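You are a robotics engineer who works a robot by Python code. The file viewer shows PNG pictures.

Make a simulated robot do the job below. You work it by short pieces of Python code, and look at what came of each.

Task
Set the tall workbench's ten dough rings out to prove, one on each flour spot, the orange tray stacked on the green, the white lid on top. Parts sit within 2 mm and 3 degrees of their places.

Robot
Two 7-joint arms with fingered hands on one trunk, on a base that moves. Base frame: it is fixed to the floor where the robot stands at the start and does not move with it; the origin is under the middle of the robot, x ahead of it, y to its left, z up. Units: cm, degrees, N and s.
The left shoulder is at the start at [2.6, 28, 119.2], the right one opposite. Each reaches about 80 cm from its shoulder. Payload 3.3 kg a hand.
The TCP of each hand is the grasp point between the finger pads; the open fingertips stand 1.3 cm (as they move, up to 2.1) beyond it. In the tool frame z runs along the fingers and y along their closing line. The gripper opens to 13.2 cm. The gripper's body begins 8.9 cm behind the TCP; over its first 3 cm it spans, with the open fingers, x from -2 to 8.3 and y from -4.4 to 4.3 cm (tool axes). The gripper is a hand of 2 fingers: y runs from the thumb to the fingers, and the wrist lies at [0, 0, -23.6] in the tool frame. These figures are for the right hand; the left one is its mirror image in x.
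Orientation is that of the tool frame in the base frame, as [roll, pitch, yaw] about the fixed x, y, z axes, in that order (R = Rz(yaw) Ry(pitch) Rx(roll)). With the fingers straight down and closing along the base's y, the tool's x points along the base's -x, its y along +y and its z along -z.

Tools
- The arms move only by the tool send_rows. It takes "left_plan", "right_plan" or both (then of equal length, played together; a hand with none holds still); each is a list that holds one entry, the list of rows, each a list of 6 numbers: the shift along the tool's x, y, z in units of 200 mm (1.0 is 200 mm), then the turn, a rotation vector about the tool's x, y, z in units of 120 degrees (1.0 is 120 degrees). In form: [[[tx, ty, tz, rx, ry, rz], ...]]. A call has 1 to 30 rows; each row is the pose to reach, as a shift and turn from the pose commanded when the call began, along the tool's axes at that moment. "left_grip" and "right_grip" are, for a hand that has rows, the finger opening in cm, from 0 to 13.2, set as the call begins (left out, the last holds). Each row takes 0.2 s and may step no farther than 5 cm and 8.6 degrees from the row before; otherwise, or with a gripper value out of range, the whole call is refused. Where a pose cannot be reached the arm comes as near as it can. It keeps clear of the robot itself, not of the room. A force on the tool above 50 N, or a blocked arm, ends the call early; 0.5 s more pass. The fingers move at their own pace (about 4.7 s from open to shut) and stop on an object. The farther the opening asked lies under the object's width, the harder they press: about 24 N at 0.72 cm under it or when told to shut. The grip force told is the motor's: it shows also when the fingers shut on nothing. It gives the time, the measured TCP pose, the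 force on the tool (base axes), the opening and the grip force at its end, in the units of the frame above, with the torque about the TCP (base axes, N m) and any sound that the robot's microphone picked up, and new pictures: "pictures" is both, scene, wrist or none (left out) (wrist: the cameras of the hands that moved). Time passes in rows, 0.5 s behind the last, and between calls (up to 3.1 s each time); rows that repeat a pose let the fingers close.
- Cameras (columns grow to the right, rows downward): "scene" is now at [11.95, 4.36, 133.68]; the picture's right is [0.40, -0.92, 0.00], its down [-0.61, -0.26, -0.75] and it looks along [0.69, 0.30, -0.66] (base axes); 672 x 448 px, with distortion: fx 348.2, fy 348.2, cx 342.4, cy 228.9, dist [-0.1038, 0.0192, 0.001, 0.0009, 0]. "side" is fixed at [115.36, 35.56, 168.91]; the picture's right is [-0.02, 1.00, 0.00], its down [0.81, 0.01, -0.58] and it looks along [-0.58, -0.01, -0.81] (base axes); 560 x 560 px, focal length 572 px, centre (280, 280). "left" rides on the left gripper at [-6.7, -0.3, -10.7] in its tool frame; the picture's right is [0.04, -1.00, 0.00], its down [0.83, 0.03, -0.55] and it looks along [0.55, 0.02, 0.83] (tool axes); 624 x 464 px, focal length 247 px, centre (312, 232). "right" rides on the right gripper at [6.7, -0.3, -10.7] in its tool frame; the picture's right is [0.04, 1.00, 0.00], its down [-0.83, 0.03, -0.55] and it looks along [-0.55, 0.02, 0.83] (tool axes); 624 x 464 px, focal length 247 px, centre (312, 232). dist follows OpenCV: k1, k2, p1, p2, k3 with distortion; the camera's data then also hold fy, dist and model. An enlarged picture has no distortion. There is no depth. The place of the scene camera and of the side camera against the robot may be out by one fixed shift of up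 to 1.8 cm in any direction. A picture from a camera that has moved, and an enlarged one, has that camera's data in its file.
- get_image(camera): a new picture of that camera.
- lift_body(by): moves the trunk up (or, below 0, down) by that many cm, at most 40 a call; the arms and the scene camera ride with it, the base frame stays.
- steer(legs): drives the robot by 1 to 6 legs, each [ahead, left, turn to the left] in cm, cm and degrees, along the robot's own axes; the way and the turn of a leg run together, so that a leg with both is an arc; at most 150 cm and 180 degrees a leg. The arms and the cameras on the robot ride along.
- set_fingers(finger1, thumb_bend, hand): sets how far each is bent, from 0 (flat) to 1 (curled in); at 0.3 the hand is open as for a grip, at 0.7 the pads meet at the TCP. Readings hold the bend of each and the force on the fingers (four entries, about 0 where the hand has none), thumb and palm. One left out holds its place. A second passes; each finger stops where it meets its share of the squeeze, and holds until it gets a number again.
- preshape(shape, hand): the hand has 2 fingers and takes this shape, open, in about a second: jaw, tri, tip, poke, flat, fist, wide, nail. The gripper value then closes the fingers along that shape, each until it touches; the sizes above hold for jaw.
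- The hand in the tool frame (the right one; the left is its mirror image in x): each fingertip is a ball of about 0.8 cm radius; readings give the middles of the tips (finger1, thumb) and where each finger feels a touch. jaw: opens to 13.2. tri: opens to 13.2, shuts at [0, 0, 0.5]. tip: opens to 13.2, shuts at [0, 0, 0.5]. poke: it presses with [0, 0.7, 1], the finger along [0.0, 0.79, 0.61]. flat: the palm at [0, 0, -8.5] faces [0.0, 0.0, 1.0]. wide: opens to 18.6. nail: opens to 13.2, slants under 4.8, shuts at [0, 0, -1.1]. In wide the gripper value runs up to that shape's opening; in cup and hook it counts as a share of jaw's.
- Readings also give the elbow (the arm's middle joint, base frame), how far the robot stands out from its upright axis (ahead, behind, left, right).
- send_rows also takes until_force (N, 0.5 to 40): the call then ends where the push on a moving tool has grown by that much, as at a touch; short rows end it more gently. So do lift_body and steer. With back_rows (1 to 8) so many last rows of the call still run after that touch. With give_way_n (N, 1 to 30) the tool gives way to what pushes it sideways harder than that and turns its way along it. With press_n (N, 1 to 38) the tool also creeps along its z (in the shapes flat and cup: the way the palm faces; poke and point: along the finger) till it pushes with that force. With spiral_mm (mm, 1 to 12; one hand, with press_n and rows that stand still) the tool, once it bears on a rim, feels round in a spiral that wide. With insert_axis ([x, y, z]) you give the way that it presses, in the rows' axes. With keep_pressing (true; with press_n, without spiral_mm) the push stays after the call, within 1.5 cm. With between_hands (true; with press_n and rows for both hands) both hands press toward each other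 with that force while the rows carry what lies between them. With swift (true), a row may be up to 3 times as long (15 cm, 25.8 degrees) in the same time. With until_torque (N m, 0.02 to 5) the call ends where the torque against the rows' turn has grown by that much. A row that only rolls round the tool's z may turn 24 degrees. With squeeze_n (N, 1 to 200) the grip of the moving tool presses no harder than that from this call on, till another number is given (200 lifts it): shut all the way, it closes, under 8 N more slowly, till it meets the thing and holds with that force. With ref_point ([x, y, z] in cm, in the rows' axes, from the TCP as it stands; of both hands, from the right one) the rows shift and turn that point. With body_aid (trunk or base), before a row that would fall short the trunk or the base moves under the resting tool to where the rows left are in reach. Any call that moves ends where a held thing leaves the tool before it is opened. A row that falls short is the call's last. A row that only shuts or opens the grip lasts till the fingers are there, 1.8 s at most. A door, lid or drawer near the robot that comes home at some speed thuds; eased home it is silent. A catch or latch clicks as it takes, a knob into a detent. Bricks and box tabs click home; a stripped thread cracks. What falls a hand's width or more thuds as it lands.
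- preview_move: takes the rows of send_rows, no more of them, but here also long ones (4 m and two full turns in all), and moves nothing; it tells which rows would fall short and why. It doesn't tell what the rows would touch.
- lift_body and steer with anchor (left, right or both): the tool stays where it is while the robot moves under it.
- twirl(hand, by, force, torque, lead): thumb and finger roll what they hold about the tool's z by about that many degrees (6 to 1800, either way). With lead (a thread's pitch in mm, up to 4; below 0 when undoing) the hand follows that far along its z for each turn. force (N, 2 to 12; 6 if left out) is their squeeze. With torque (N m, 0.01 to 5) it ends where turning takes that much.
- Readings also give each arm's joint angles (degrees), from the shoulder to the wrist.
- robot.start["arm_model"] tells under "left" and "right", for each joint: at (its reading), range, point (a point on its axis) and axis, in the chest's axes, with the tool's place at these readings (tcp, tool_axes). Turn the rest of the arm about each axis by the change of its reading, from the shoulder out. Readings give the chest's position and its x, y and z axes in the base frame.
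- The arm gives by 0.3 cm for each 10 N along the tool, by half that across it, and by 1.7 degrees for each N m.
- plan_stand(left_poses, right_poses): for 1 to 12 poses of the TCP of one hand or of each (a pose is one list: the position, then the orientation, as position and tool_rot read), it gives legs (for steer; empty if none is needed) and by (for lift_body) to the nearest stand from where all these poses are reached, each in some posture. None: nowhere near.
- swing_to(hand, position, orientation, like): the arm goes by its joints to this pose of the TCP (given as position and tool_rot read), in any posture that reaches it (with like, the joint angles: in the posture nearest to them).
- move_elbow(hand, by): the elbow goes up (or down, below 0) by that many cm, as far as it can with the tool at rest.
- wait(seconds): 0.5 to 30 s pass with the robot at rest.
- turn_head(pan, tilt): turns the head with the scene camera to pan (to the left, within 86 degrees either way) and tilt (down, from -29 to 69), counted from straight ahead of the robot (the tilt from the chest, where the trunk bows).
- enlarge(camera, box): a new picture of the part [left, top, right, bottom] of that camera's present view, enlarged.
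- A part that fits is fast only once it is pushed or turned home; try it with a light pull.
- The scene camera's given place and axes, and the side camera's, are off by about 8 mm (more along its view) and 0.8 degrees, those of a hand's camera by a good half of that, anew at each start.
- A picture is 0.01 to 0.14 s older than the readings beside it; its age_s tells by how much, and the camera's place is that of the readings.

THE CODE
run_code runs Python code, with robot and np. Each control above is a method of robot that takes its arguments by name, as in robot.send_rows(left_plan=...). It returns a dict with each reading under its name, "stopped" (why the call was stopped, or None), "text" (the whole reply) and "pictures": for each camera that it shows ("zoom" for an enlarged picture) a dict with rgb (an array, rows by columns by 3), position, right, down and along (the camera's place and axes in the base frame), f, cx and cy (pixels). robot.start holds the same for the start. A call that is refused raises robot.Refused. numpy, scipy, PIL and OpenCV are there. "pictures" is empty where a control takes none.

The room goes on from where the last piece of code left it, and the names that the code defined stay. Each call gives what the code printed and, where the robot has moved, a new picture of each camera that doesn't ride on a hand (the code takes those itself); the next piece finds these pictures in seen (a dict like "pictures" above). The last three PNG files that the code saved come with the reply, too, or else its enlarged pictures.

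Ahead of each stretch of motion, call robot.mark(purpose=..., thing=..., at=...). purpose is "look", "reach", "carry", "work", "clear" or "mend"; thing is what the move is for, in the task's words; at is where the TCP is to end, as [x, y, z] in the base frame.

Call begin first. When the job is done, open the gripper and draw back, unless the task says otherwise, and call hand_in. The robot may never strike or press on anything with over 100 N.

Request:
begin()

```text
The code runs in /workdir/runs/start0.
clock: 0.0
left_position: [31.54, 26.36, 111.27]
left_tool_rot: [-179.9, -0.1, -179.9]
left_ft_force: [-0.2, -0.1, -0.3]
left_moment: [-0.02, -0.03, 0.06]
left_finger_gap: 13.2
left_gripper_force: 0.0
left_shape: jaw
left_bend: [0.3, 0.3]
left_finger forces: [0.0, 0.0, 0.1, 0.0, 0.1, 0.0]
left_fingertips: [[-0.05, 7.36, 0.5], [0.01, -7.56, 0.49]]
left_joint angles: [147.5, 35.6, -111.4, 116.2, -83.6, 45.4, -105.5]
left_elbow: [17.52, 42.82, 139.56]
right_position: [28.17, -2.16, 112.07]
right_tool_rot: [179.9, -0.1, 179.9]
right_ft_force: [0.3, 0.7, 0.3]
right_moment: [0.01, -0.01, 0.04]
right_finger_gap: 13.18
right_gripper_force: 0.1
right_shape: jaw
right_bend: [0.3, 0.3]
right_finger forces: [0.1, 0.1, 0.0, 0.0, 0.0, 0.0]
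right_fingertips: [[-0.05, 7.38, 0.45], [-0.01, -7.41, 0.51]]
right_joint angles: [138.3, -4.2, -90.0, 91.8, -83.7, 46.3, 98.6]
right_elbow: [22.39, -22.88, 139.99]
trunk travel left (down, up): [-47.3, 28.8]
robot x, y, heading: [0.02, 0.0, -0.0]
stands out: [40.6, 28.0, 49.8, 33.4]
chest position: [0.89, 0.26, 119.16]
chest axes: [[0.9996, 0.0, -0.0294], [0.0, 1.0, -0.0013], [0.0294, 0.0013, 0.9996]]
head pan, tilt: [23.3, 41.1]
at 0 s; pictures: scene, side
```

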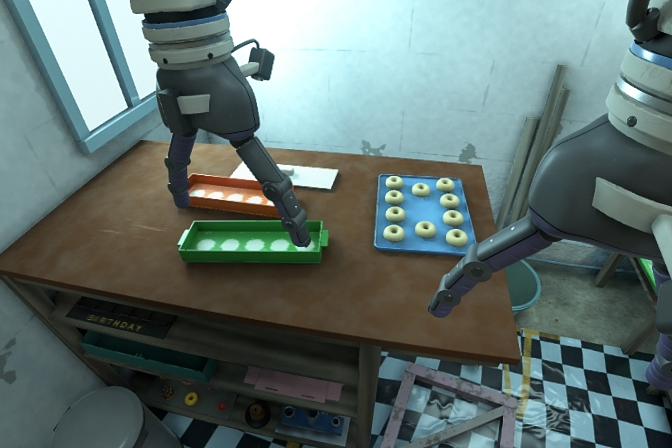

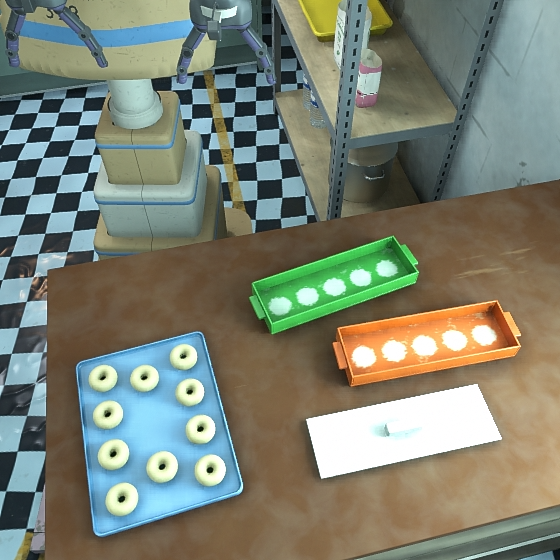

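```python
import json
from PIL import Image
s=robot.start
print(s.keys())
for k,v in s['pictures'].items():
    print(k,{a:b for a,b in v.items() if a!='rgb'})
print(s['arm_model'])
def save(p,name):
    Image.fromarray(np.asarray(p['rgb']).astype(np.uint8)).save(name)
Z={}
Z['g']=robot.enlarge(camera='side',box=[240,210,430,350])['pictures']['zoom'];save(Z['g'],'g.png')
Z['o']=robot.enlarge(camera='side',box=[290,280,540,500])['pictures']['zoom'];save(Z['o'],'o.png')
Z['b']=robot.enlarge(camera='side',box=[50,320,270,540])['pictures']['zoom'];save(Z['b'],'b.png')
print({a:b for a,b in Z['b'].items() if a!='rgb'},Z['b']['rgb'].shape)
```

```text
dict_keys(['stopped', 'text', 'clock', 'left_position', 'left_tool_rot', 'left_ft_force', 'left_moment', 'left_finger_gap', 'left_gripper_force', 'left_shape', 'left_bend', 'left_finger forces', 'left_fingertips', 'left_joint angles', 'left_elbow', 'right_position', 'right_tool_rot', 'right_ft_force', 'right_moment', 'right_finger_gap', 'right_gripper_force', 'right_shape', 'right_bend', 'right_finger forces', 'right_fingertips', 'right_joint angles', 'right_elbow', 'trunk travel left (down, up)', 'robot x, y, heading', 'stands out', 'chest position', 'chest axes', 'head pan, tilt', 'pictures', 'arm_model'])
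scene {'position': array([ 11.95,   4.36, 133.68]), 'right': array([ 0.3958, -0.9183,  0.    ]), 'down': array([-0.6057, -0.2611, -0.7516]), 'along': array([ 0.6902,  0.2975, -0.6596]), 'f': 348.2, 'cx': 342.4, 'cy': 228.9, 'fy': 348.2, 'dist': array([-0.1038,  0.0192,  0.001 ,  0.0009,  0.    ]), 'model': 'radial', 'age_s': 0.046}
right {'position': array([ 21.69,  -2.51, 122.8 ]), 'right': array([-0.0416,  0.9991, -0.0016]), 'down': array([0.8334, 0.0356, 0.5515]), 'along': array([ 0.5511,  0.0216, -0.8342]), 'f': 247.2, 'cx': 312.0, 'cy': 232.0, 'age_s': 0.033}
left {'position': array([ 38.25,  26.08, 121.93]), 'right': array([-0.0398, -0.9992,  0.001 ]), 'down': array([-0.8321,  0.0336,  0.5536]), 'along': array([-0.5532,  0.0212, -0.8328]), 'f': 247.2, 'cx': 312.0, 'cy': 232.0, 'age_s': 0.017}
side {'position': array([115.36,  35.56, 168.91]), 'right': array([-0.0153,  0.9999,  0.    ]), 'down': array([ 0.8122,  0.0124, -0.5833]), 'along': array([-0.5832, -0.0089, -0.8122]), 'f': 572.2, 'cx': 280.0, 'cy': 280.0, 'age_s': 0.02}
{'left': {'at': [147.53, 35.56, -111.38, 116.18, -83.64, 45.45, -105.52], 'range': [[-66.0, 170.0], [-23.0, 147.0], [-147.0, 147.0], [2.0, 144.0], [-84.0, 84.0], [-115.0, 115.0], [-172.0, 172.0]], 'point': [[1.63, 21.26, 0.12], [1.63, 27.87, 0.12], [5.43, 32.94, 6.14], [15.98, 42.63, 20.91], [24.65, 24.62, 21.63], [29.66, 25.98, 16.82], [29.83, 25.99, 11.32]], 'axis': [[0.0, -1.0, -0.0013], [-0.8453, -0.0007, 0.5343], [-0.4346, -0.5807, -0.6884], [0.6739, 0.2974, -0.6763], [-0.6536, -0.1867, -0.7334], [-0.2677, 0.9635, -0.0067], [-0.0308, -0.0016, 0.9995]], 'slides': [False, False, False, False, False, False, False], 'tcp': [30.39, 26.02, -6.8], 'tool_axes': [[-0.9995, -0.0003, -0.0308], [-0.0003, 1.0, 0.0016], [0.0308, 0.0016, -0.9995]]}, 'right':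 {'at': [138.31, -4.16, -90.0, 91.79, -83.69, 46.35, 98.64], 'range': [[-66.0, 170.0], [-23.0, 147.0], [-147.0, 147.0], [2.0, 144.0], [-84.0, 84.0], [-115.0, 115.0], [-172.0, 172.0]], 'point': [[1.63, -21.57, 0.06], [1.63, -28.17, 0.05], [7.41, -27.55, 6.58], [20.75, -23.26, 21.65], [21.25, -3.28, 22.25], [26.47, -2.5, 17.53], [26.64, -2.49, 12.03]], 'axis': [[0.0, -1.0, -0.0013], [0.7488, 0.0009, -0.6628], [0.661, 0.0717, 0.7469], [-0.7488, -0.0009, 0.6628], [0.6592, 0.1027, 0.7449], [-0.1506, 0.9886, -0.0031], [0.0316, 0.0017, -0.9995]], 'slides': [False, False, False, False, False, False, False], 'tcp': [27.21, -2.46, -6.1], 'tool_axes': [[-0.9995, -0.0005, -0.0316], [-0.0005, 1.0, 0.0017], [0.0316, 0.0017, -0.9995]]}}
{'position': array([115.36,  35.56, 168.91]), 'right': array([-0.0153,  0.9999,  0.    ]), 'down': array([ 0.8122,  0.0124, -0.5833]), 'along': array([-0.5832, -0.0089, -0.8122]), 'f': 1456.6, 'cx': 585.5, 'cy': -101.8, 'age_s': 0.02} (560, 560, 3)
at 0 s; pictures: g.png, o.png, b.png
```

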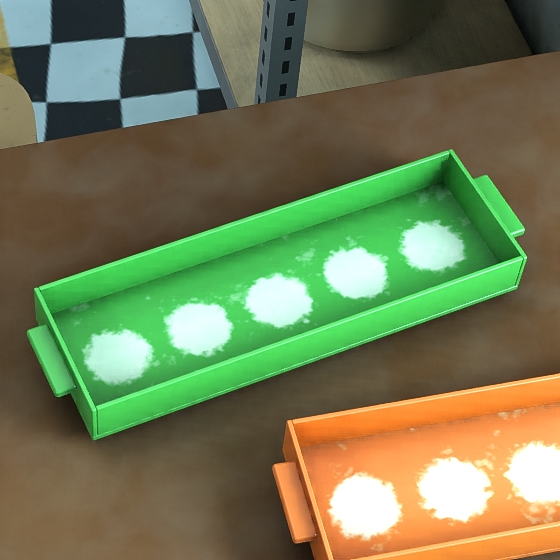

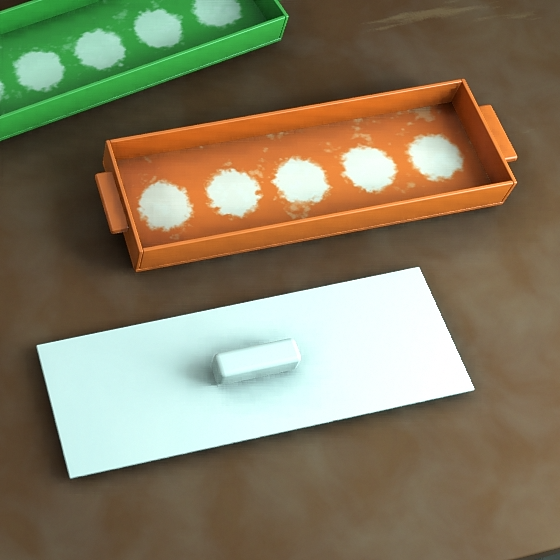

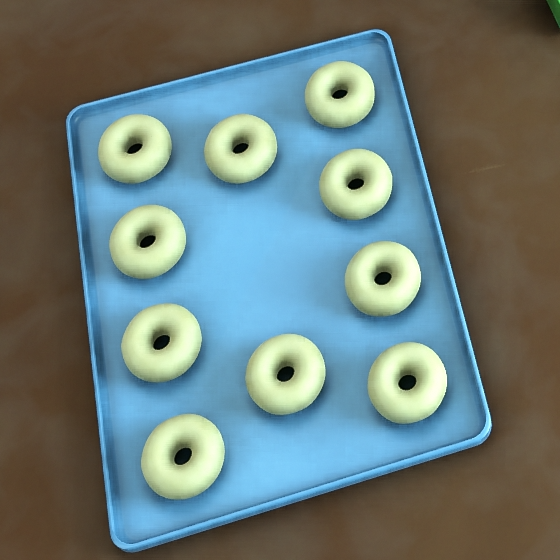

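```python
Z['sb']=robot.enlarge(camera='scene',box=[360,160,500,270])['pictures']['zoom'];save(Z['sb'],'sb.png')
Z['sg']=robot.enlarge(camera='scene',box=[165,155,350,280])['pictures']['zoom'];save(Z['sg'],'sg.png')
print({a:b for a,b in Z['sb'].items() if a!='rgb'},Z['sb']['rgb'].shape)
print({a:b for a,b in Z['sg'].items() if a!='rgb'},Z['sg']['rgb'].shape)
im=np.hstack([s['pictures']['left']['rgb'],s['pictures']['right']['rgb']])
Image.fromarray(im).save('w.png')
```

```text
{'position': array([ 11.95,   4.36, 133.68]), 'right': array([ 0.3958, -0.9183,  0.    ]), 'down': array([-0.6057, -0.2611, -0.7516]), 'along': array([ 0.6902,  0.2975, -0.6596]), 'f': 1383.7, 'cx': -20.1, 'cy': 281.2, 'age_s': 0.046} (448, 672, 3)
{'position': array([ 11.95,   4.36, 133.68]), 'right': array([ 0.3958, -0.9183,  0.    ]), 'down': array([-0.6057, -0.2611, -0.7516]), 'along': array([ 0.6902,  0.2975, -0.6596]), 'f': 1207.8, 'cx': 641.2, 'cy': 265.5, 'age_s': 0.046} (448, 672, 3)
at 0 s; pictures: sb.png, sg.png, w.png
```

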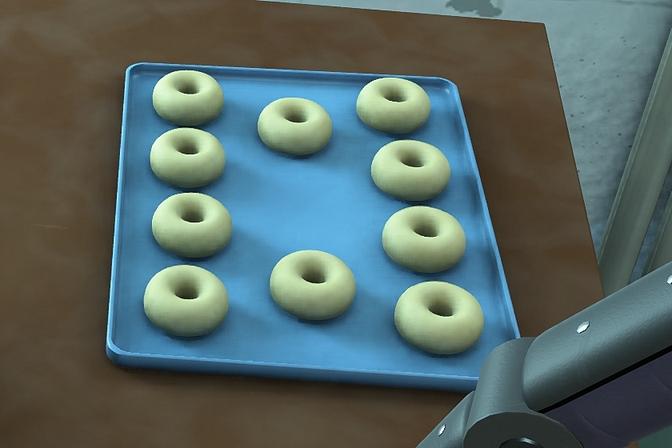

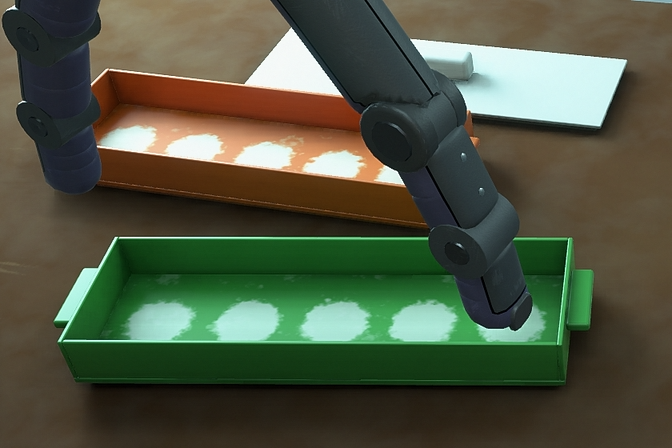

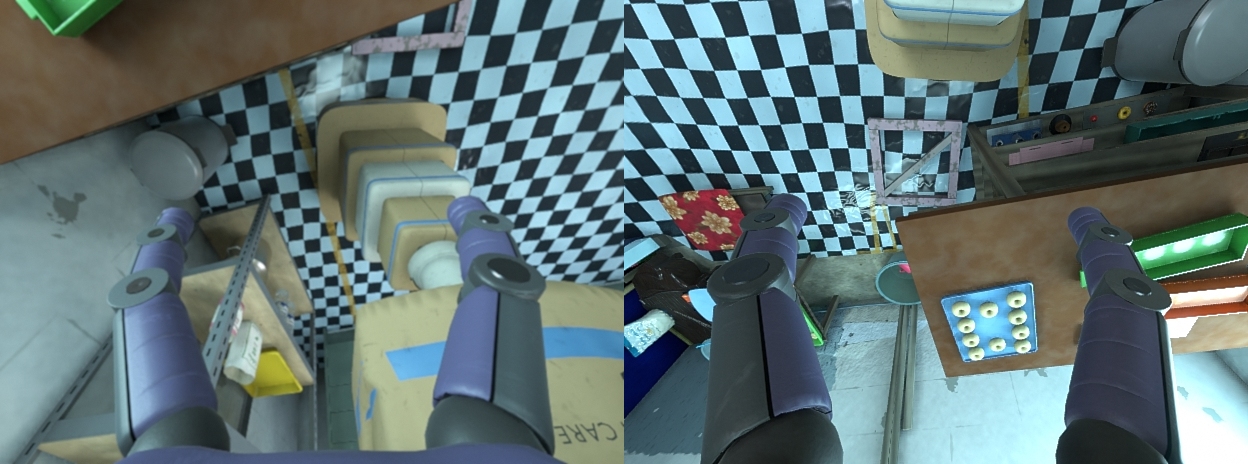

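```python
import cv2
from scipy.spatial.transform import Rotation as Rot
from scipy.optimize import least_squares
def ray(p,u,v):
    x=(u-p['cx'])/p['f'];y=(v-p['cy'])/p['f']
    if 'dist' in p and p['dist'] is not None:
        K=np.array([[p['f'],0,p['cx']],[0,p.get('fy',p['f']),p['cy']],[0,0,1]])
        x,y=cv2.undistortPoints(np.array([[[u,v]]],float),K,np.array(p['dist']))[0,0]
    d=np.array(p['along'])+x*np.array(p['right'])+y*np.array(p['down'])
    return np.array(p['position'],float),d/np.linalg.norm(d)
def onz(p,u,v,z):
    o,d=ray(p,u,v);return o+d*(z-o[2])/d[2]
def proj(p,P):
    P=np.atleast_2d(P)-np.array(p['position'])
    zc=P@np.array(p['along']);x=P@np.array(p['right'])/zc;y=P@np.array(p['down'])/zc
    if 'dist' in p and p['dist'] is not None:
        k1,k2,p1,p2,k3=p['dist'];r2=x*x+y*y;g=1+k1*r2+k2*r2**2+k3*r2**3
        x,y=x*g+2*p1*x*y+p2*(r2+2*x*x),y*g+p1*(r2+2*y*y)+2*p2*x*y
    return np.stack([x*p['f']+p['cx'],y*p['f']+p['cy']],1)
def tri(*obs):
    A=np.zeros((3,3));b=np.zeros(3);rs=[ray(*o) for o in obs]
    for o,d in rs:
        M=np.eye(3)-np.outer(d,d);A+=M;b+=M@o
    P=np.linalg.solve(A,b)
    return P,[round(float(np.linalg.norm(np.cross(P-o,d))),2) for o,d in rs]
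np.set_printoptions(precision=2,suppress=True,linewidth=150)
pairs={
'g_near_right_top':((Z['g'],35,289),(Z['sg'],570,345)),
'g_near_left_top':((Z['g'],452,150),(Z['sg'],58,342)),
'g_far_left_top':((Z['g'],526,257),(Z['sg'],116,237)),
'g_far_right_top':((Z['g'],95,408),(Z['sg'],573,238)),
'gspot5':((Z['g'],433,246),(Z['sg'],160,322)),
'gspot4':((Z['g'],356,273),(Z['sg'],247,322)),
'gspot3':((Z['g'],279,301),(Z['sg'],334,322)),
'gspot2':((Z['g'],198,328),(Z['sg'],423,322)),
'o_far_left_top':((Z['o'],517,182),(Z['sg'],107,69)),
'lid_far_right':((Z['o'],71,477),(Z['sg'],627,60)),
'lid_near_right':((Z['o'],37,346),(Z['sg'],601,127)),
'ring_nl':((Z['b'],339,94),(Z['sb'],186,301)),
'ring_nr':((Z['b'],135,149),(Z['sb'],439,318)),
'ring_fl':((Z['b'],407,383),(Z['sb'],188,98)),
'ring_fr':((Z['b'],183,457),(Z['sb'],393,106)),
'table_nr':((s['pictures']['side'],48,269),(s['pictures']['scene'],520,358)),
}
for k,o in pairs.items(): print(k,*tri(*o))
Z['rb']=robot.enlarge(camera='right',box=[260,200,460,390])['pictures']['zoom'];save(Z['rb'],'rb.png')
Z['rg']=robot.enlarge(camera='right',box=[480,195,624,345])['pictures']['zoom'];save(Z['rg'],'rg.png')
Z['lg']=robot.enlarge(camera='left',box=[0,0,150,110])['pictures']['zoom'];save(Z['lg'],'lg.png')
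```

```text
g_near_right_top [55.62 28.68 84.1 ] [0.92, 0.92]
g_near_left_top [44.18 55.83 84.16] [0.58, 0.58]
g_far_left_top [52.97 59.43 84.26] [0.71, 0.71]
g_far_right_top [64.23 32.6  84.28] [0.9, 0.9]
gspot5 [49.94 54.36 81.28] [0.72, 0.72]
gspot4 [52.09 49.27 81.27] [0.66, 0.66]
gspot3 [54.27 44.26 81.22] [0.65, 0.65]
gspot2 [56.41 39.09 81.27] [0.65, 0.65]
o_far_left_top [68.46 74.27 84.42] [0.99, 0.99]
lid_far_right [89.57 40.34 81.28] [1.18, 1.18]
lid_near_right [80.27 38.28 81.12] [1.06, 1.06]
ring_nl [69.3  17.4  81.52] [0.87, 0.87]
ring_nr [73.39  4.23 81.44] [1.0, 1.0]
ring_fl [88.67 23.44 81.66] [1.12, 1.12]
ring_fr [92.99 10.7  81.59] [1.21, 1.21]
table_nr [ 49.41 -11.32  79.92] [0.74, 0.74]
at 0 s; pictures: rb.png, rg.png, lg.png
```

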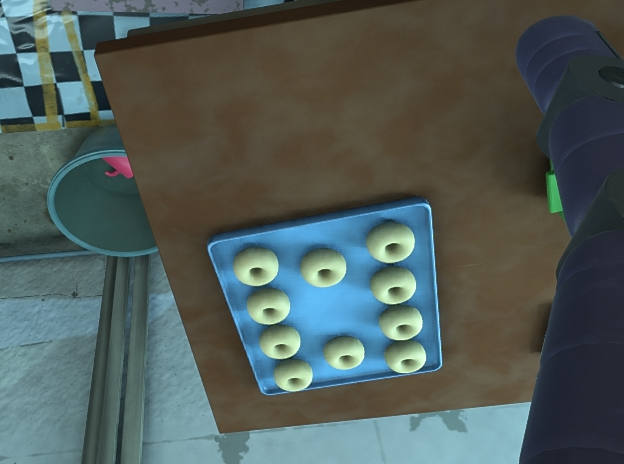

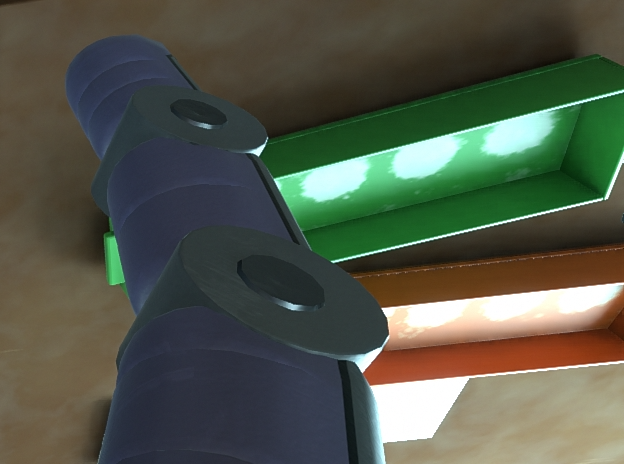

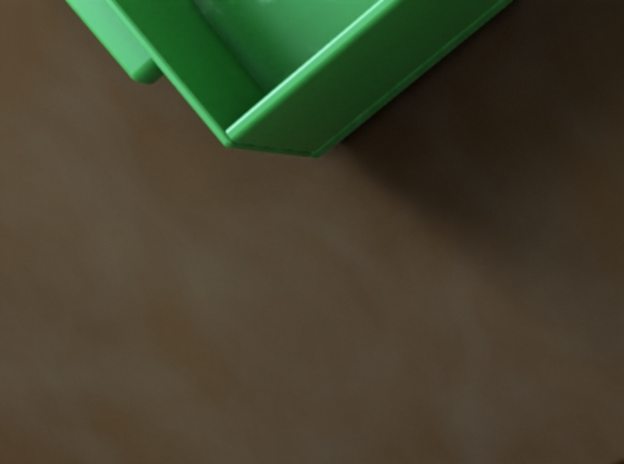

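```python
def ortho(p,z,x0,x1,y0,y1,res):
    # picture with x up, y left
    xs=np.arange(x1,x0,-res);ys=np.arange(y1,y0,-res)
    X,Y=np.meshgrid(xs,ys,indexing='ij')
    P=np.stack([X.ravel(),Y.ravel(),np.full(X.size,z)],1)
    uv=proj(p,P);zc=(P-np.array(p['position']))@np.array(p['along'])
    uv[zc<=0]=-10
    return cv2.remap(np.asarray(p['rgb']).astype(np.uint8),uv[:,0].reshape(X.shape).astype(np.float32),uv[:,1].reshape(X.shape).astype(np.float32),cv2.INTER_LINEAR)
def grid(im,x0,x1,y0,y1,res,step):
    im=im.copy()
    for x in np.arange(np.ceil(x0/step)*step,x1,step):
        r=int(round((x1-x)/res));cv2.line(im,(0,r),(im.shape[1],r),(255,255,0),1);cv2.putText(im,'%g'%x,(2,r-2),0,0.4,(255,0,0),1)
    for y in np.arange(np.ceil(y0/step)*step,y1,step):
        c=int(round((y1-y)/res));cv2.line(im,(c,0),(c,im.shape[0]),(255,255,0),1);cv2.putText(im,'%g'%y,(c+2,12),0,0.4,(255,0,0),1)
    return im
P0=s['pictures']
a=(-60,110,-60,110,0.3)
ims=[grid(ortho(P0[k],0,*a),*a,20) for k in ['scene','left','right','side']]
Image.fromarray(np.vstack([np.hstack(ims[:2]),np.hstack(ims[2:])])).save('floor.png')
a=(10,120,-30,110,0.2)
ims=[grid(ortho(P0[k],80,*a),*a,10) for k in ['scene','side']]
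Image.fromarray(np.hstack(ims)).save('top.png')
```

```text
at 0 s; pictures: floor.png, top.png
```

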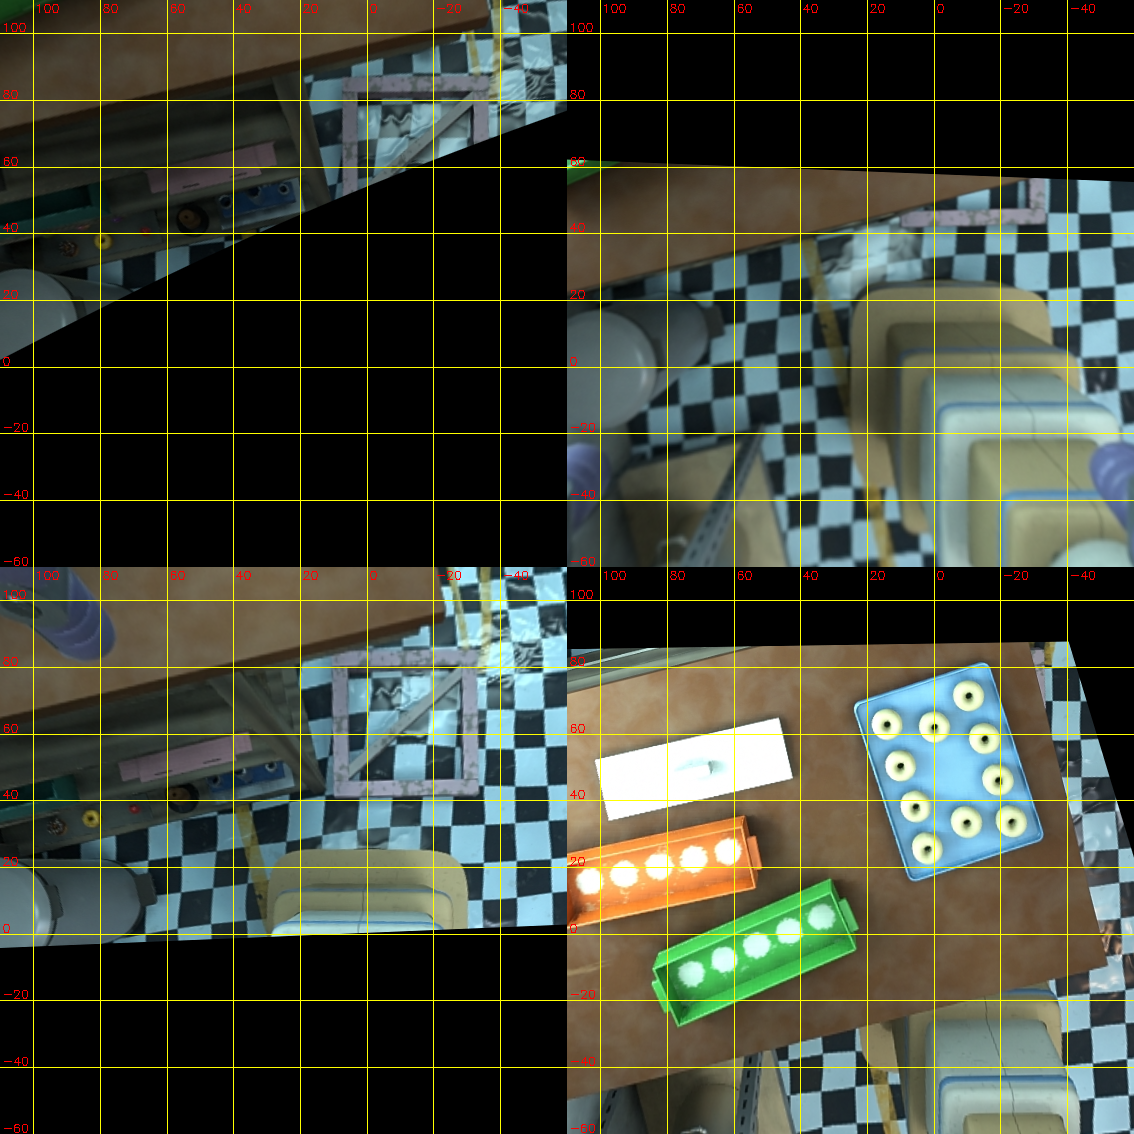

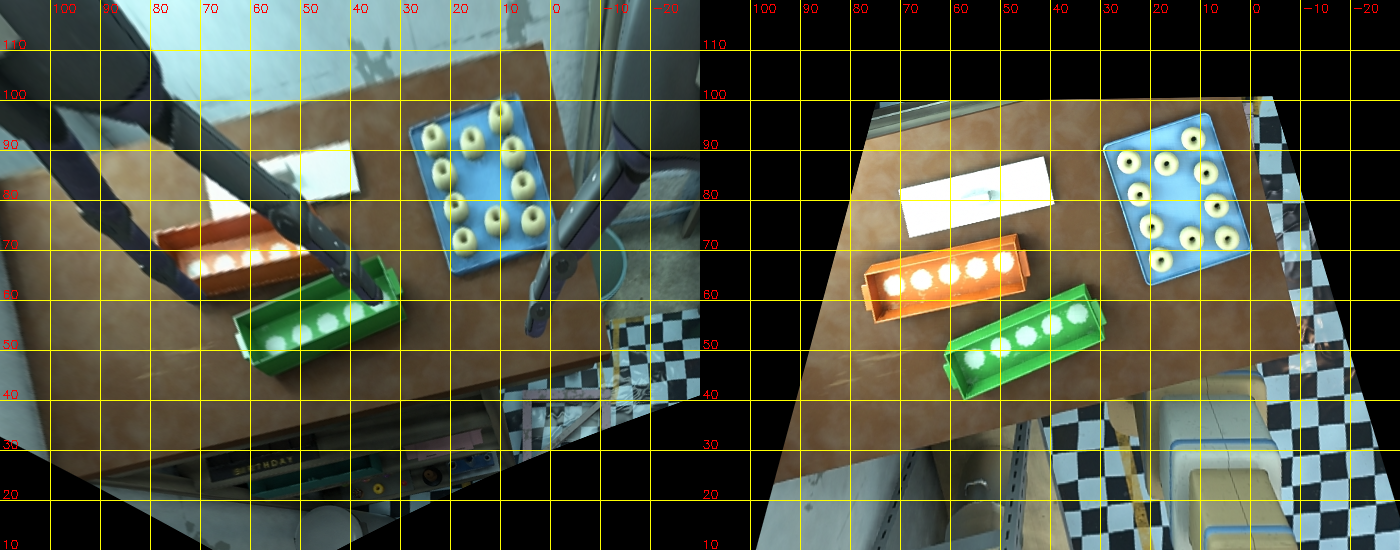

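```python
def ps(**k):
    try:
        r=robot.plan_stand(**k);return r['text']
    except Exception as e: return 'ERR '+str(e)
for name,P in dict(fr=[93,10.7,82],fl=[88.7,23.4,82],nl=[69.3,17.4,82],lid=[81.5,53.5,83],o5=[63.5,70,83],g3=[54.3,44.3,83]).items():
    print(name,'L',ps(left_poses=[P+[180,0,12]]))
    print(name,'R',ps(right_poses=[P+[180,0,192]]))
z=robot.enlarge(camera='right',box=[225,100,400,225])['pictures']['zoom'];save(z,'fr.png')
z=robot.enlarge(camera='scene',box=[340,330,540,448])['pictures']['zoom'];save(z,'fr2.png')
z=robot.enlarge(camera='side',box=[0,0,290,290])['pictures']['zoom'];save(z,'rob.png')
```

```text
fr L legs: None
by: None
fr R legs: None
by: None
fl L legs: None
by: None
fl R legs: [[7.5, 22.5, 0.0], [0.0, 0.0, 90.0]]
by: -10.0
nl L legs: [[7.5, 0.0, 0.0], [0.0, 0.0, -30.0]]
by: -10.0
nl R legs: [[7.5, 7.5, 0.0], [0.0, 0.0, 60.0]]
by: 0.0
lid L legs: [[7.5, 30.0, 0.0], [0.0, 0.0, -60.0]]
by: -10.0
lid R legs: [[7.5, 30.0, 0.0], [0.0, 0.0, 90.0]]
by: -10.0
o5 L legs: [[7.5, 30.0, 0.0], [0.0, 0.0, -30.0]]
by: 0.0
o5 R legs: [[7.5, 30.0, 0.0], [0.0, 0.0, 90.0]]
by: -10.0
g3 L legs: [[7.5, 7.5, 0.0]]
by: -10.0
g3 R legs: [[7.5, 22.5, 0.0], [0.0, 0.0, 60.0]]
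by: 0.0
at 0 s; pictures: scene, side, fr.png, fr2.png, rob.png
```

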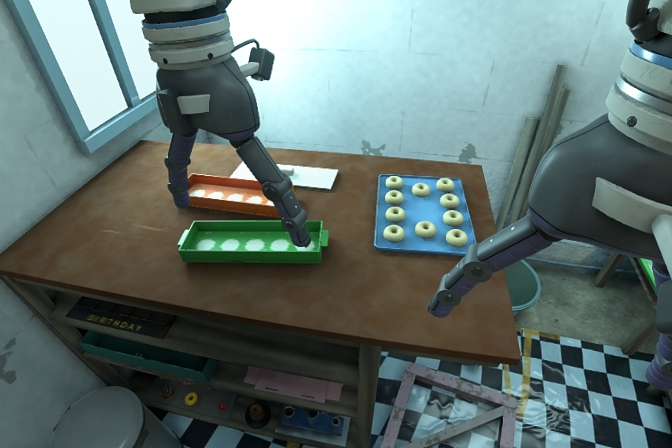

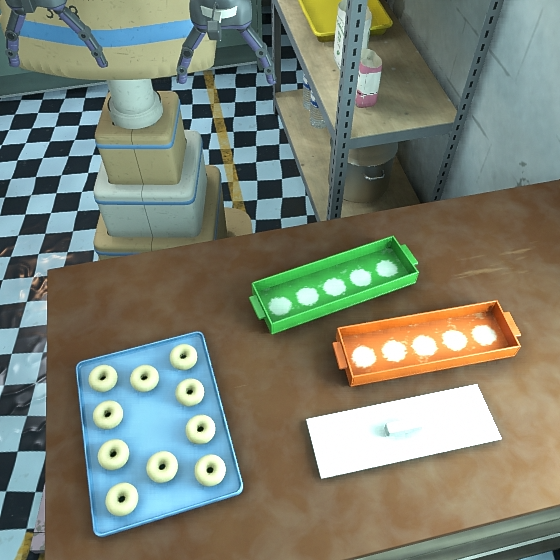

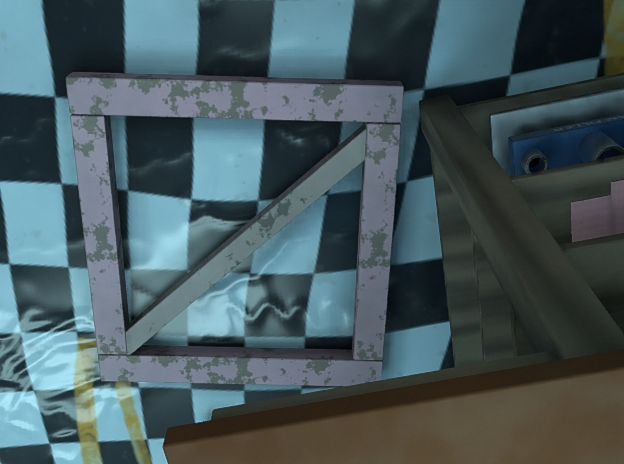

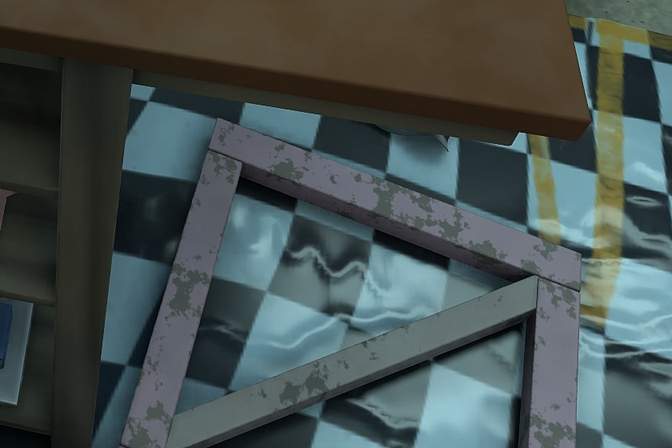

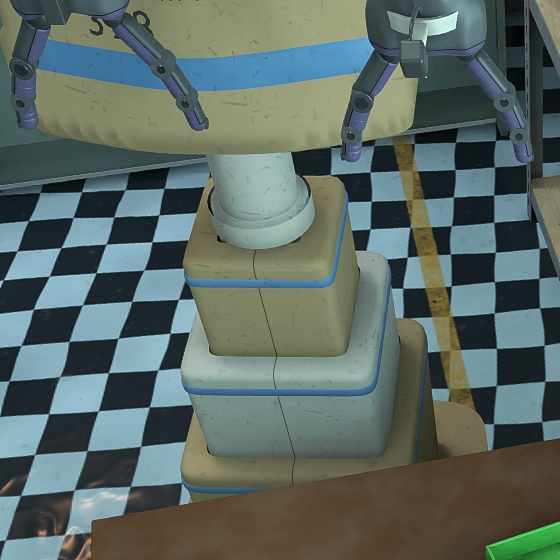

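```python
AM=s['arm_model']
def rotm(a,t):
    K=np.array([[0,-a[2],a[1]],[a[2],0,-a[0]],[-a[1],a[0],0]]);return np.eye(3)+np.sin(t)*K+(1-np.cos(t))*K@K
class Arm:
    def __init__(S,h):
        m=AM[h];S.at=np.array(m['at']);S.rng=np.array(m['range']);S.pt=np.array(m['point']);S.ax=np.array(m['axis']);S.ax/=np.linalg.norm(S.ax,axis=1)[:,None]
        S.tcp=np.array(m['tcp']);S.R=Rot.from_matrix(np.array(m['tool_axes']).T).as_matrix()
    def fk(S,q):
        R=np.eye(3);t=np.zeros(3);pts=[];axs=[]
        for i in range(7):
            pts.append(R@S.pt[i]+t);axs.append(R@S.ax[i])
            Ri=rotm(S.ax[i],np.radians(q[i]-S.at[i]));t=t+R@(S.pt[i]-Ri@S.pt[i]);R=R@Ri
        return R@S.tcp+t,R@S.R,np.array(pts),np.array(axs)
    def ik(S,p,R,q0,it=80,marg=0,center=0.0):
        q=np.array(q0,float);lo=S.rng[:,0]+marg;hi=S.rng[:,1]-marg;mid=(lo+hi)/2;half=(hi-lo)/2
        for k in range(it):
            P,Rq,pts,axs=S.fk(q)
            e=np.r_[p-P,20*Rot.from_matrix(R@Rq.T).as_rotvec()]
            if np.linalg.norm(e)<0.01 and (center==0 or k>it*0.7):break
            J=np.vstack([np.cross(axs,P-pts).T,20*axs.T])
            free=np.ones(7,bool)
            for _ in range(3):
                Jf=J*free;Ji=Jf.T@np.linalg.inv(Jf@Jf.T+1.0*np.eye(6));dq=Ji@e
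                if center and k<it*0.7:
                    g=-center*((q-mid)/half)**5*free;dq=dq+g-Ji@(Jf@g)
                bad=((q<=lo+1e-6)&(dq<0))|((q>=hi-1e-6)&(dq>0))
                if not (bad&free).any():break
                free&=~bad
            m=np.abs(dq).max()
            if m>0.35:dq*=0.35/m
            q=np.clip(q+np.degrees(dq),lo,hi)
        return q,np.linalg.norm(e)
AL=Arm('left');AR=Arm('right')
Rc=np.array(s['chest axes']).T;pc=np.array(s['chest position'])
P,R,pts,axs=AL.fk(s['left_joint angles']);print(Rc@P+pc,Rot.from_matrix(Rc@R).as_euler('xyz',degrees=True))
P,R,pts,axs=AL.fk(np.zeros(7));print(P,R,pts,axs,sep='\n')
for e in [2,10,20,30,45,60,90,120,144]:
    P,R,pts,axs=AL.fk([0,0,0,e,0,0,0]);print(e,np.linalg.norm(pts[5]-pts[1]))
```

```text
[ 31.08  26.28 111.41] [-179.99    0.09 -179.97]
[  1.87  27.96 -79.49]
[[-0.  1.  0.]
 [ 1.  0.  0.]
 [ 0.  0. -1.]]
[[  1.63  21.26   0.12]
 [  1.63  27.87   0.14]
 [  1.65  27.88  -8.6 ]
 [  4.55  27.9  -28.98]
 [  1.78  27.93 -48.78]
 [  1.8   27.94 -55.86]
 [  1.81  27.94 -61.36]]
[[ 0. -1. -0.]
 [ 1. -0.  0.]
 [-0. -0.  1.]
 [ 0. -1. -0.]
 [ 1.  0.  0.]
 [ 0. -1. -0.]
 [-0. -0.  1.]]
2 56.08695406838114
10 56.277438469086945
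20 56.13060644028458
30 55.55726668956284
45 53.90803162006066
60 51.3381479429338
90 43.62862157902735
120 32.959704569537266
144 22.789570583796447
at 0 s; pictures: none, as the robot has not moved
```

```python
Z['ru']=robot.enlarge(camera='right',box=[230,0,624,230])['pictures']['zoom'];save(Z['ru'],'ru.png')
Z['su']=robot.enlarge(camera='scene',box=[0,250,400,448])['pictures']['zoom'];save(Z['su'],'su.png')
Z['lu']=robot.enlarge(camera='left',box=[100,40,480,360])['pictures']['zoom'];save(Z['lu'],'lu.png')
```

```text
at 0 s; pictures: ru.png, su.png, lu.png
```

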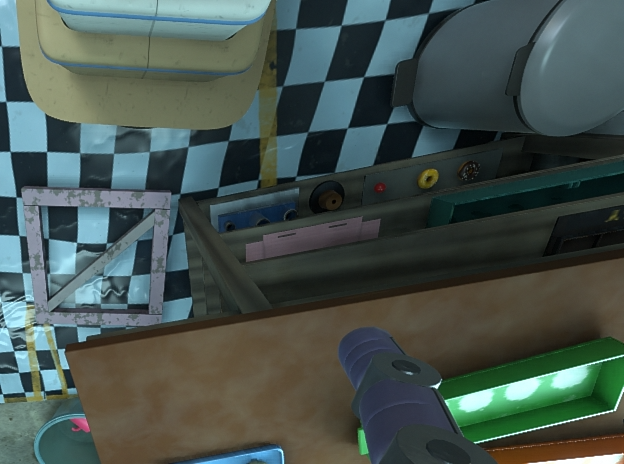

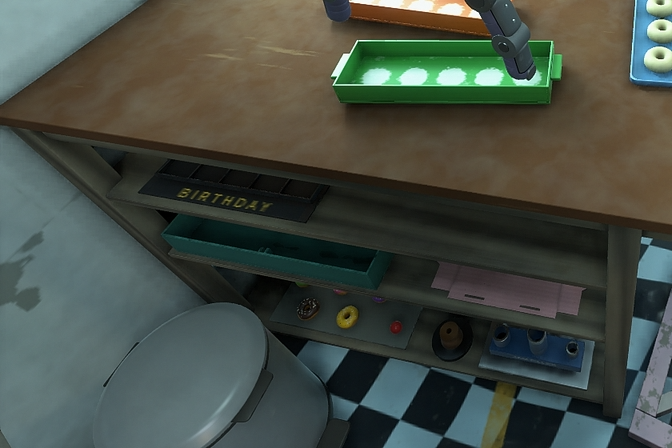

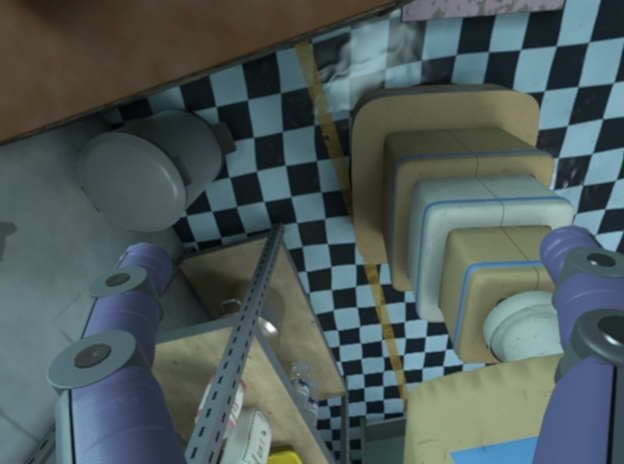

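```python
th=np.radians(12.4);U=np.array([np.cos(th),np.sin(th),0]);V=np.array([-np.sin(th),np.cos(th),0])
def uv(P):P=np.array(P,float);return np.array([P@U,P@V,P[2]])
def show(n,P):print(n,np.array(P),'uv',uv(P))
show('leg foot R',onz(Z['ru'],179,198,0));show('leg foot R2',onz(Z['ru'],193,195,0))
show('leg foot S',onz(Z['su'],603,416,0));show('leg foot S2',onz(Z['su'],619,420,0))
show('far leg R',onz(Z['ru'],526,137,0))
for z in (0,5,10,15):show('shelf edge R z=%d'%z,onz(Z['ru'],350,171,z));show('   S',onz(Z['su'],450,371,z))
show('edge R',onz(Z['ru'],66,350,80));show('edge R',onz(Z['ru'],620,250,80))
show('edge L',onz(Z['lu'],0,141,80));show('edge L',onz(Z['lu'],400,1,80))
show('frame R',onz(Z['ru'],171,190,0));show('frame R',onz(Z['ru'],24,186,0));show('frame L',onz(Z['lu'],402,22,0))
show('bin pedal L',onz(Z['lu'],235,150,2));show('bin pedal R',onz(Z['ru'],392,105,2))
show('post',onz(Z['lu'],283,225,0));show('post back',onz(Z['lu'],345,393,0))
for z in (0,10,15,20):
    print(z,'L front',onz(Z['lu'],440,85,z),onz(Z['lu'],440,93,z),'R front',onz(Z['ru'],150,127,z),'L side',onz(Z['lu'],351,150,z),onz(Z['lu'],539,115,z),'R side',onz(Z['ru'],19,30,z),onz(Z['ru'],270,30,z),'back',onz(Z['lu'],384,263,z))
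print('corner',[onz(Z['ru'],*p,12)[:2] for p in [(200,129),(220,127),(235,120),(248,105),(256,90),(262,70)]])
print('back corner',[onz(Z['lu'],*p,12)[:2] for p in [(353,220),(356,240),(361,256),(370,263)]])
for x in (8,10,12,14):
    o,d=ray(P0['side'],130,79);print('chest bottom',o+d*(x-o[0])/d[0])
    o,d=ray(Z['lu'],520,361);print('   ',o+d*(x-o[0])/d[0])
```

```text
leg foot R [42.89 12.54  0.  ] uv [44.59  3.04  0.  ]
leg foot R2 [41.91 16.52  0.  ] uv [44.48  7.14  0.  ]
leg foot S [43.58 13.18  0.  ] uv [45.39  3.52  0.  ]
leg foot S2 [44.27  9.74  0.  ] uv [45.33  0.    0.  ]
far leg R [ 23.65 104.53   0.  ] uv [45.55 97.02  0.  ]
shelf edge R z=0 [33.8  59.94  0.  ] uv [45.88 51.29  0.  ]
   S [37.75 48.73  0.  ] uv [47.34 39.48  0.  ]
shelf edge R z=5 [33.31 57.4   5.  ] uv [44.86 48.91  5.  ]
   S [36.79 47.07  5.  ] uv [46.04 38.07  5.  ]
shelf edge R z=10 [32.81 54.86 10.  ] uv [43.83 46.53 10.  ]
   S [35.82 45.41 10.  ] uv [44.74 36.66 10.  ]
shelf edge R z=15 [32.32 52.32 15.  ] uv [42.8  44.16 15.  ]
   S [34.86 43.75 15.  ] uv [43.44 35.24 15.  ]
edge R [47.66 -9.64 80.  ] uv [ 44.48 -19.65  80.  ]
edge R [32.34 51.4  80.  ] uv [42.62 43.26 80.  ]
edge L [30.39 64.84 80.  ] uv [43.6 56.8 80. ]
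edge L [41.06 20.72 80.  ] uv [44.55 11.42 80.  ]
frame R [40.84  9.99  0.  ] uv [42.03  0.99  0.  ]
frame R [ 41.55 -32.4    0.  ] uv [ 33.63 -40.57   0.  ]
frame L [41.77  9.73  0.  ] uv [42.88  0.53  0.  ]
bin pedal L [ 9.98 62.44  2.  ] uv [23.16 58.84  2.  ]
bin pedal R [18.15 64.32  2.  ] uv [31.54 58.92  2.  ]
post [-18.02  50.85   0.  ] uv [-6.69 53.53  0.  ]
post back [-114.07   31.45    0.  ] uv [-104.66   55.21    0.  ]
0 L front [25.86 -2.46  0.  ] [23.7  -2.69  0.  ] R front [25.59  2.83  0.  ] L side [ 7.98 24.82  0.  ] [ 16.26 -34.39   0.  ] R side [  7.12 -29.91   0.  ] [ 4.63 30.15  0.  ] back [-36.05  12.98   0.  ]
10 L front [26.87 -0.12 10.  ] [24.89 -0.33 10.  ] R front [25.27  2.4  10.  ] L side [10.46 24.93 10.  ] [ 18.06 -29.43  10.  ] R side [  8.3  -27.68  10.  ] [ 6.02 27.49 10.  ] back [-29.96  14.06  10.  ]
15 L front [27.38  1.05 15.  ] [25.49  0.85 15.  ] R front [25.11  2.18 15.  ] L side [11.7  24.98 15.  ] [ 18.97 -26.95  15.  ] R side [  8.9  -26.56  15.  ] [ 6.71 26.16 15.  ] back [-26.91  14.59  15.  ]
20 L front [27.89  2.22 20.  ] [26.08  2.03 20.  ] R front [24.95  1.96 20.  ] L side [12.95 25.03 20.  ] [ 19.87 -24.47  20.  ] R side [  9.49 -25.45  20.  ] [ 7.41 24.83 20.  ] back [-23.86  15.13  20.  ]
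corner [array([25.11, 14.42]), array([24.5 , 19.18]), array([22.93, 22.52]), array([19.85, 25.01]), array([16.92, 26.26]), array([13.2, 26.8])]
back corner [array([-11.62,  24.93]), array([-19.1 ,  24.09]), array([-25.52,  22.46]), array([-28.54,  19.28])]
chest bottom [ 8.    1.36 93.49]
    [ 8.    7.8  94.04]
chest bottom [10.   2.  94.9]
    [10.    9.01 95.89]
chest bottom [12.    2.64 96.3 ]
    [12.   10.22 97.73]
chest bottom [14.    3.27 97.71]
    [14.   11.43 99.57]
at 0 s; pictures: none, as the robot has not moved
```

```python
def Rz(a):return Rot.from_euler('z',a,degrees=True).as_matrix()
def Ry(a):return Rot.from_euler('y',a,degrees=True).as_matrix()
def Rx(a):return Rot.from_euler('x',a,degrees=True).as_matrix()
def eul(R):return Rot.from_matrix(R).as_euler('xyz',degrees=True)
def Re(e):return Rot.from_euler('xyz',e,degrees=True).as_matrix()
def toolR(c,tilt=0):
    # c: heading of the tool's y (thumb->finger); tilt about tool y
    return Rz(c-90)@np.diag([-1.,1,-1])@Ry(tilt)
def row(p0,R0,p,R):
    return list(np.r_[R0.T@(np.array(p)-p0)/20,np.degrees(Rot.from_matrix(R0.T@R).as_rotvec())/120])
def W(u,v,z):return u*U+v*V+np.array([0,0,z])
T=dict(nl=(71.2,2.1),nr=(72.4,-11.6),fl=(91.3,3.8),fr=(92.8,-9.5),g1=(64.3,20.8),g2=(63.3,26.2),g3=(62.3,31.6),g5=(60.3,42.4),o1=(76.2,32.5),o3=(76.6,43.5),o5=(77,54.5),lid=(90.8,34.8))
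def virt(stand,u,v,z,c,tilt=0):
    ub,vb,h,dz=stand
    p=Rz(-h)@np.array([u-ub,v-vb,z-dz]);return p,toolR(c-h,tilt)
p0=np.array(s['left_position']);R0=Re(s['left_tool_rot'])
stand=(15,18,-90,0)
for c in (0,180):
    seq=[('nl',95),('nl',82.5),('g1',89),('g1',83.5),('nr',82.5),('g5',89),('g5',83.5),('fl',82.5),('o5',83.5),('lid',84),('g3',93),('fr',82.5)]
    rows=[row(p0,R0,np.array([35,45,105]),toolR(90 if c==0 else 0))]+[row(p0,R0,*virt(stand,*T[k],z,c)) for k,z in seq]
    r=robot.preview_move(left_plan=[rows]);print(c,r['text']);print({k:v for k,v in r.items() if k not in('text','pictures')}.keys())
```

```text
0 left hand would fall short: row 2, 3, 4, 5, 6, 7, 8, 9, 10, 11, 12, 13 (row 2: joint 3, 5 at its end (1 is at the shoulder); short by 22.1 cm and 0.0 degrees; the last pose is in reach with the trunk moved by -5.0 cm; with body_aid the robot looks for a place from which the rows are in reach)
left fingertips at the last pose, as now bent (base frame): [[27.4, 85.1, 82.2], [27.4, 70.2, 82.1]]
dict_keys(['stopped', 'left hand would fall short', 'left fingertips at the last pose, as now bent (base frame)'])
180 left hand would fall short: row 1, 2, 3, 4, 5, 6, 7, 8, 9, 10, 11, 12, 13 (row 1: joint 3, 7 at its end (1 is at the shoulder); short by 9.1 cm and 41.0 degrees; the last pose is in reach with the trunk moved by -5.0 cm; with body_aid the robot looks for a place from which the rows are in reach)
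left fingertips at the last pose, as now bent (base frame): [[27.4, 70.3, 82.1], [27.4, 85.2, 82.2]]
dict_keys(['stopped', 'left hand would fall short', 'left fingertips at the last pose, as now bent (base frame)'])
at 0 s; pictures: scene, side
```

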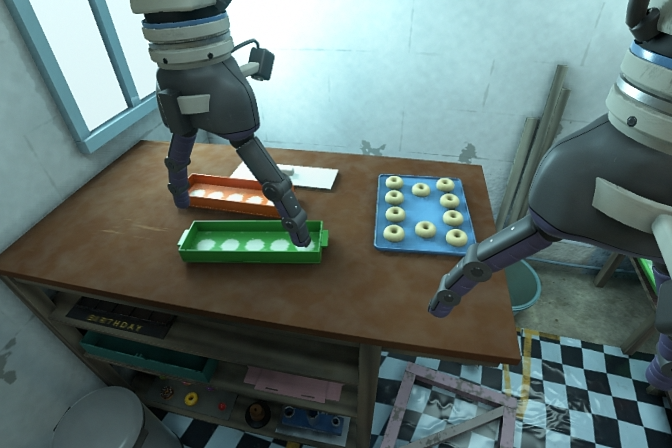

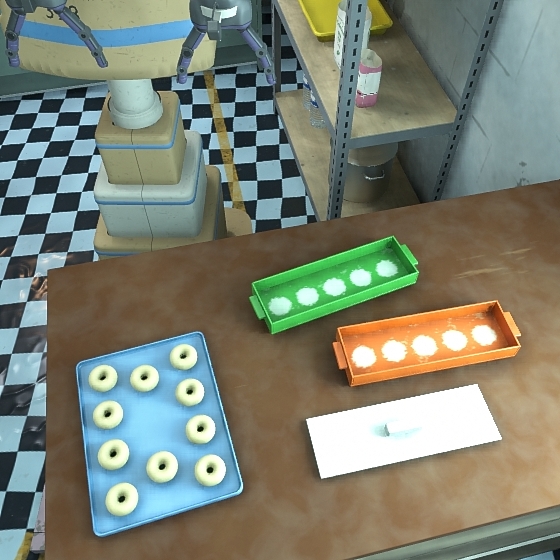

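```python
import time
def swivel(A,q):
    P,R,pts,axs=A.fk(q);sh,el,wr=pts[1],pts[3],pts[5]
    n=(wr-sh)/np.linalg.norm(wr-sh);d=np.array([0,0,-1.]);d=d-n*(d@n);d/=np.linalg.norm(d);e=el-sh;e=e-n*(e@n)
    return np.degrees(np.arctan2(np.cross(d,e)@n,d@e))
def margin(A,q):return min((q-A.rng[:,0]).min(),(A.rng[:,1]-q).min())
rng=np.random.default_rng(0)
def sols(A,p,R,n=40,center=0.5):
    out=[]
    for i in range(n):
        q,e=A.ik(p,R,rng.uniform(A.rng[:,0],A.rng[:,1]),it=60,center=center)
        if e<0.1 and not any(np.abs(q-o).max()<15 for o in out):out.append(q)
    return sorted(out,key=lambda q:-margin(A,q))
t0=time.time()
stand=(15,18,-90,0)
for k,z in [('nl',82.5),('nr',82.5),('fl',82.5),('g1',83.5),('g1',89),('g3',83.5),('g5',83.5),('o1',83.5),('o5',83.5),('lid',84)]:
    p,R=virt(stand,*T[k],z,0)
    print(k,z,p)
    for q in sols(AL,p-np.array([0.4,0.5,119.2]),R,25)[:4]:print('    ',q.round(),'m',round(margin(AL,q)),'sw',round(swivel(AL,q)),'elbow',AL.fk(q)[2][3].round())
print(time.time()-t0)
```

```text
nl 82.5 [15.9 56.2 82.5]
     [ 100.   25.  113.  115.   62.   -3. -137.] m 22 sw -128 elbow [27. 42.  4.]
     [ -23.  124.  -46.  118.  -14.    4. -158.] m 14 sw 168 elbow [ 9. 53. 13.]
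nr 82.5 [29.6 57.4 82.5]
     [  97.   16.  114.   88.   64.    7. -104.] m 20 sw -129 elbow [29. 38.  2.]
     [ -49.  129.  -13.   94.  -21.   21. -147.] m 17 sw 165 elbow [17. 51. 10.]
     [ -55.  142.  -28.   95.    4.   22. -134.] m 5 sw -177 elbow [21. 47. 11.]
     [ 100.   78. -120.   86.  -71.    4. -172.] m 0 sw 123 elbow [10. 56.  0.]
fl 82.5 [14.2 76.3 82.5]
     [  96.   66.  125.   43.   62.   31. -116.] m 22 sw -158 elbow [12. 55. -0.]
     [-40.  97.  -8.  48. -53.  35. 152.] m 20 sw 160 elbow [ 6. 57.  1.]
     [ -56.  113.  -49.   59.   22.   42. -149.] m 10 sw -171 elbow [10. 56.  4.]
     [ 66.  82. -92.  27. -75.  21. 128.] m 9 sw 166 elbow [ 8. 56. -3.]
g1 83.5 [-2.8 49.3 83.5]
     [ -20.  121. -100.  140.   29.  -14.  166.] m 4 sw -157 elbow [ 5. 54. 12.]
     [126.  60.  94. 140.  52. -14. 166.] m 4 sw -139 elbow [12. 54.  7.]
g1 89 [-2.8 49.3 89. ]
g3 83.5 [-13.6  47.3  83.5]
     [126.  83.  74. 133.  72. -10. 145.] m 11 sw -120 elbow [ 2. 57.  1.]
     [  37.  137. -147.  133.    8.   -7.  141.] m 0 sw -174 elbow [-12.  49.  15.]
g5 83.5 [-24.4  45.3  83.5]
o1 83.5 [-14.5  61.2  83.5]
     [  61.  144. -122.  103.  -37.   13.  138.] m 3 sw 151 elbow [-18.  47.  10.]
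o5 83.5 [-36.5  62.   83.5]
     [ 119.  135.  -15.   17.   65.  -83. -108.] m 12 sw -80 elbow [-17.  49.  -7.]
     [  89.  142. -140.   28.  -61.   43.   78.] m 5 sw -175 elbow [-20.  47.  -2.]
     [ -47.   33.  142.   46.   39. -103.  -80.] m 5 sw -7 elbow [-17.  45. -14.]
     [  92.  138.  139.   21.   64.   45. -171.] m 1 sw 157 elbow [-21.  46.  -3.]
lid 84 [-16.8  75.8  84. ]
     [151. 120. -62.  28.  63. -95. -76.] m 19 sw -39 elbow [ -6.  54. -10.]
     [125. 125. -37.  17. -67. -83.  40.] m 15 sw 82 elbow [-12.  53.  -7.]
     [  95.  112.  134.   19.   67.   45. -141.] m 13 sw 153 elbow [-11.  54.  -3.]
     [ -28.   53.  112.   40.   52. -102.  -64.] m 13 sw -14 elbow [ -6.  53. -13.]
4.077759027481079
at 0 s; pictures: none, as the robot has not moved
```

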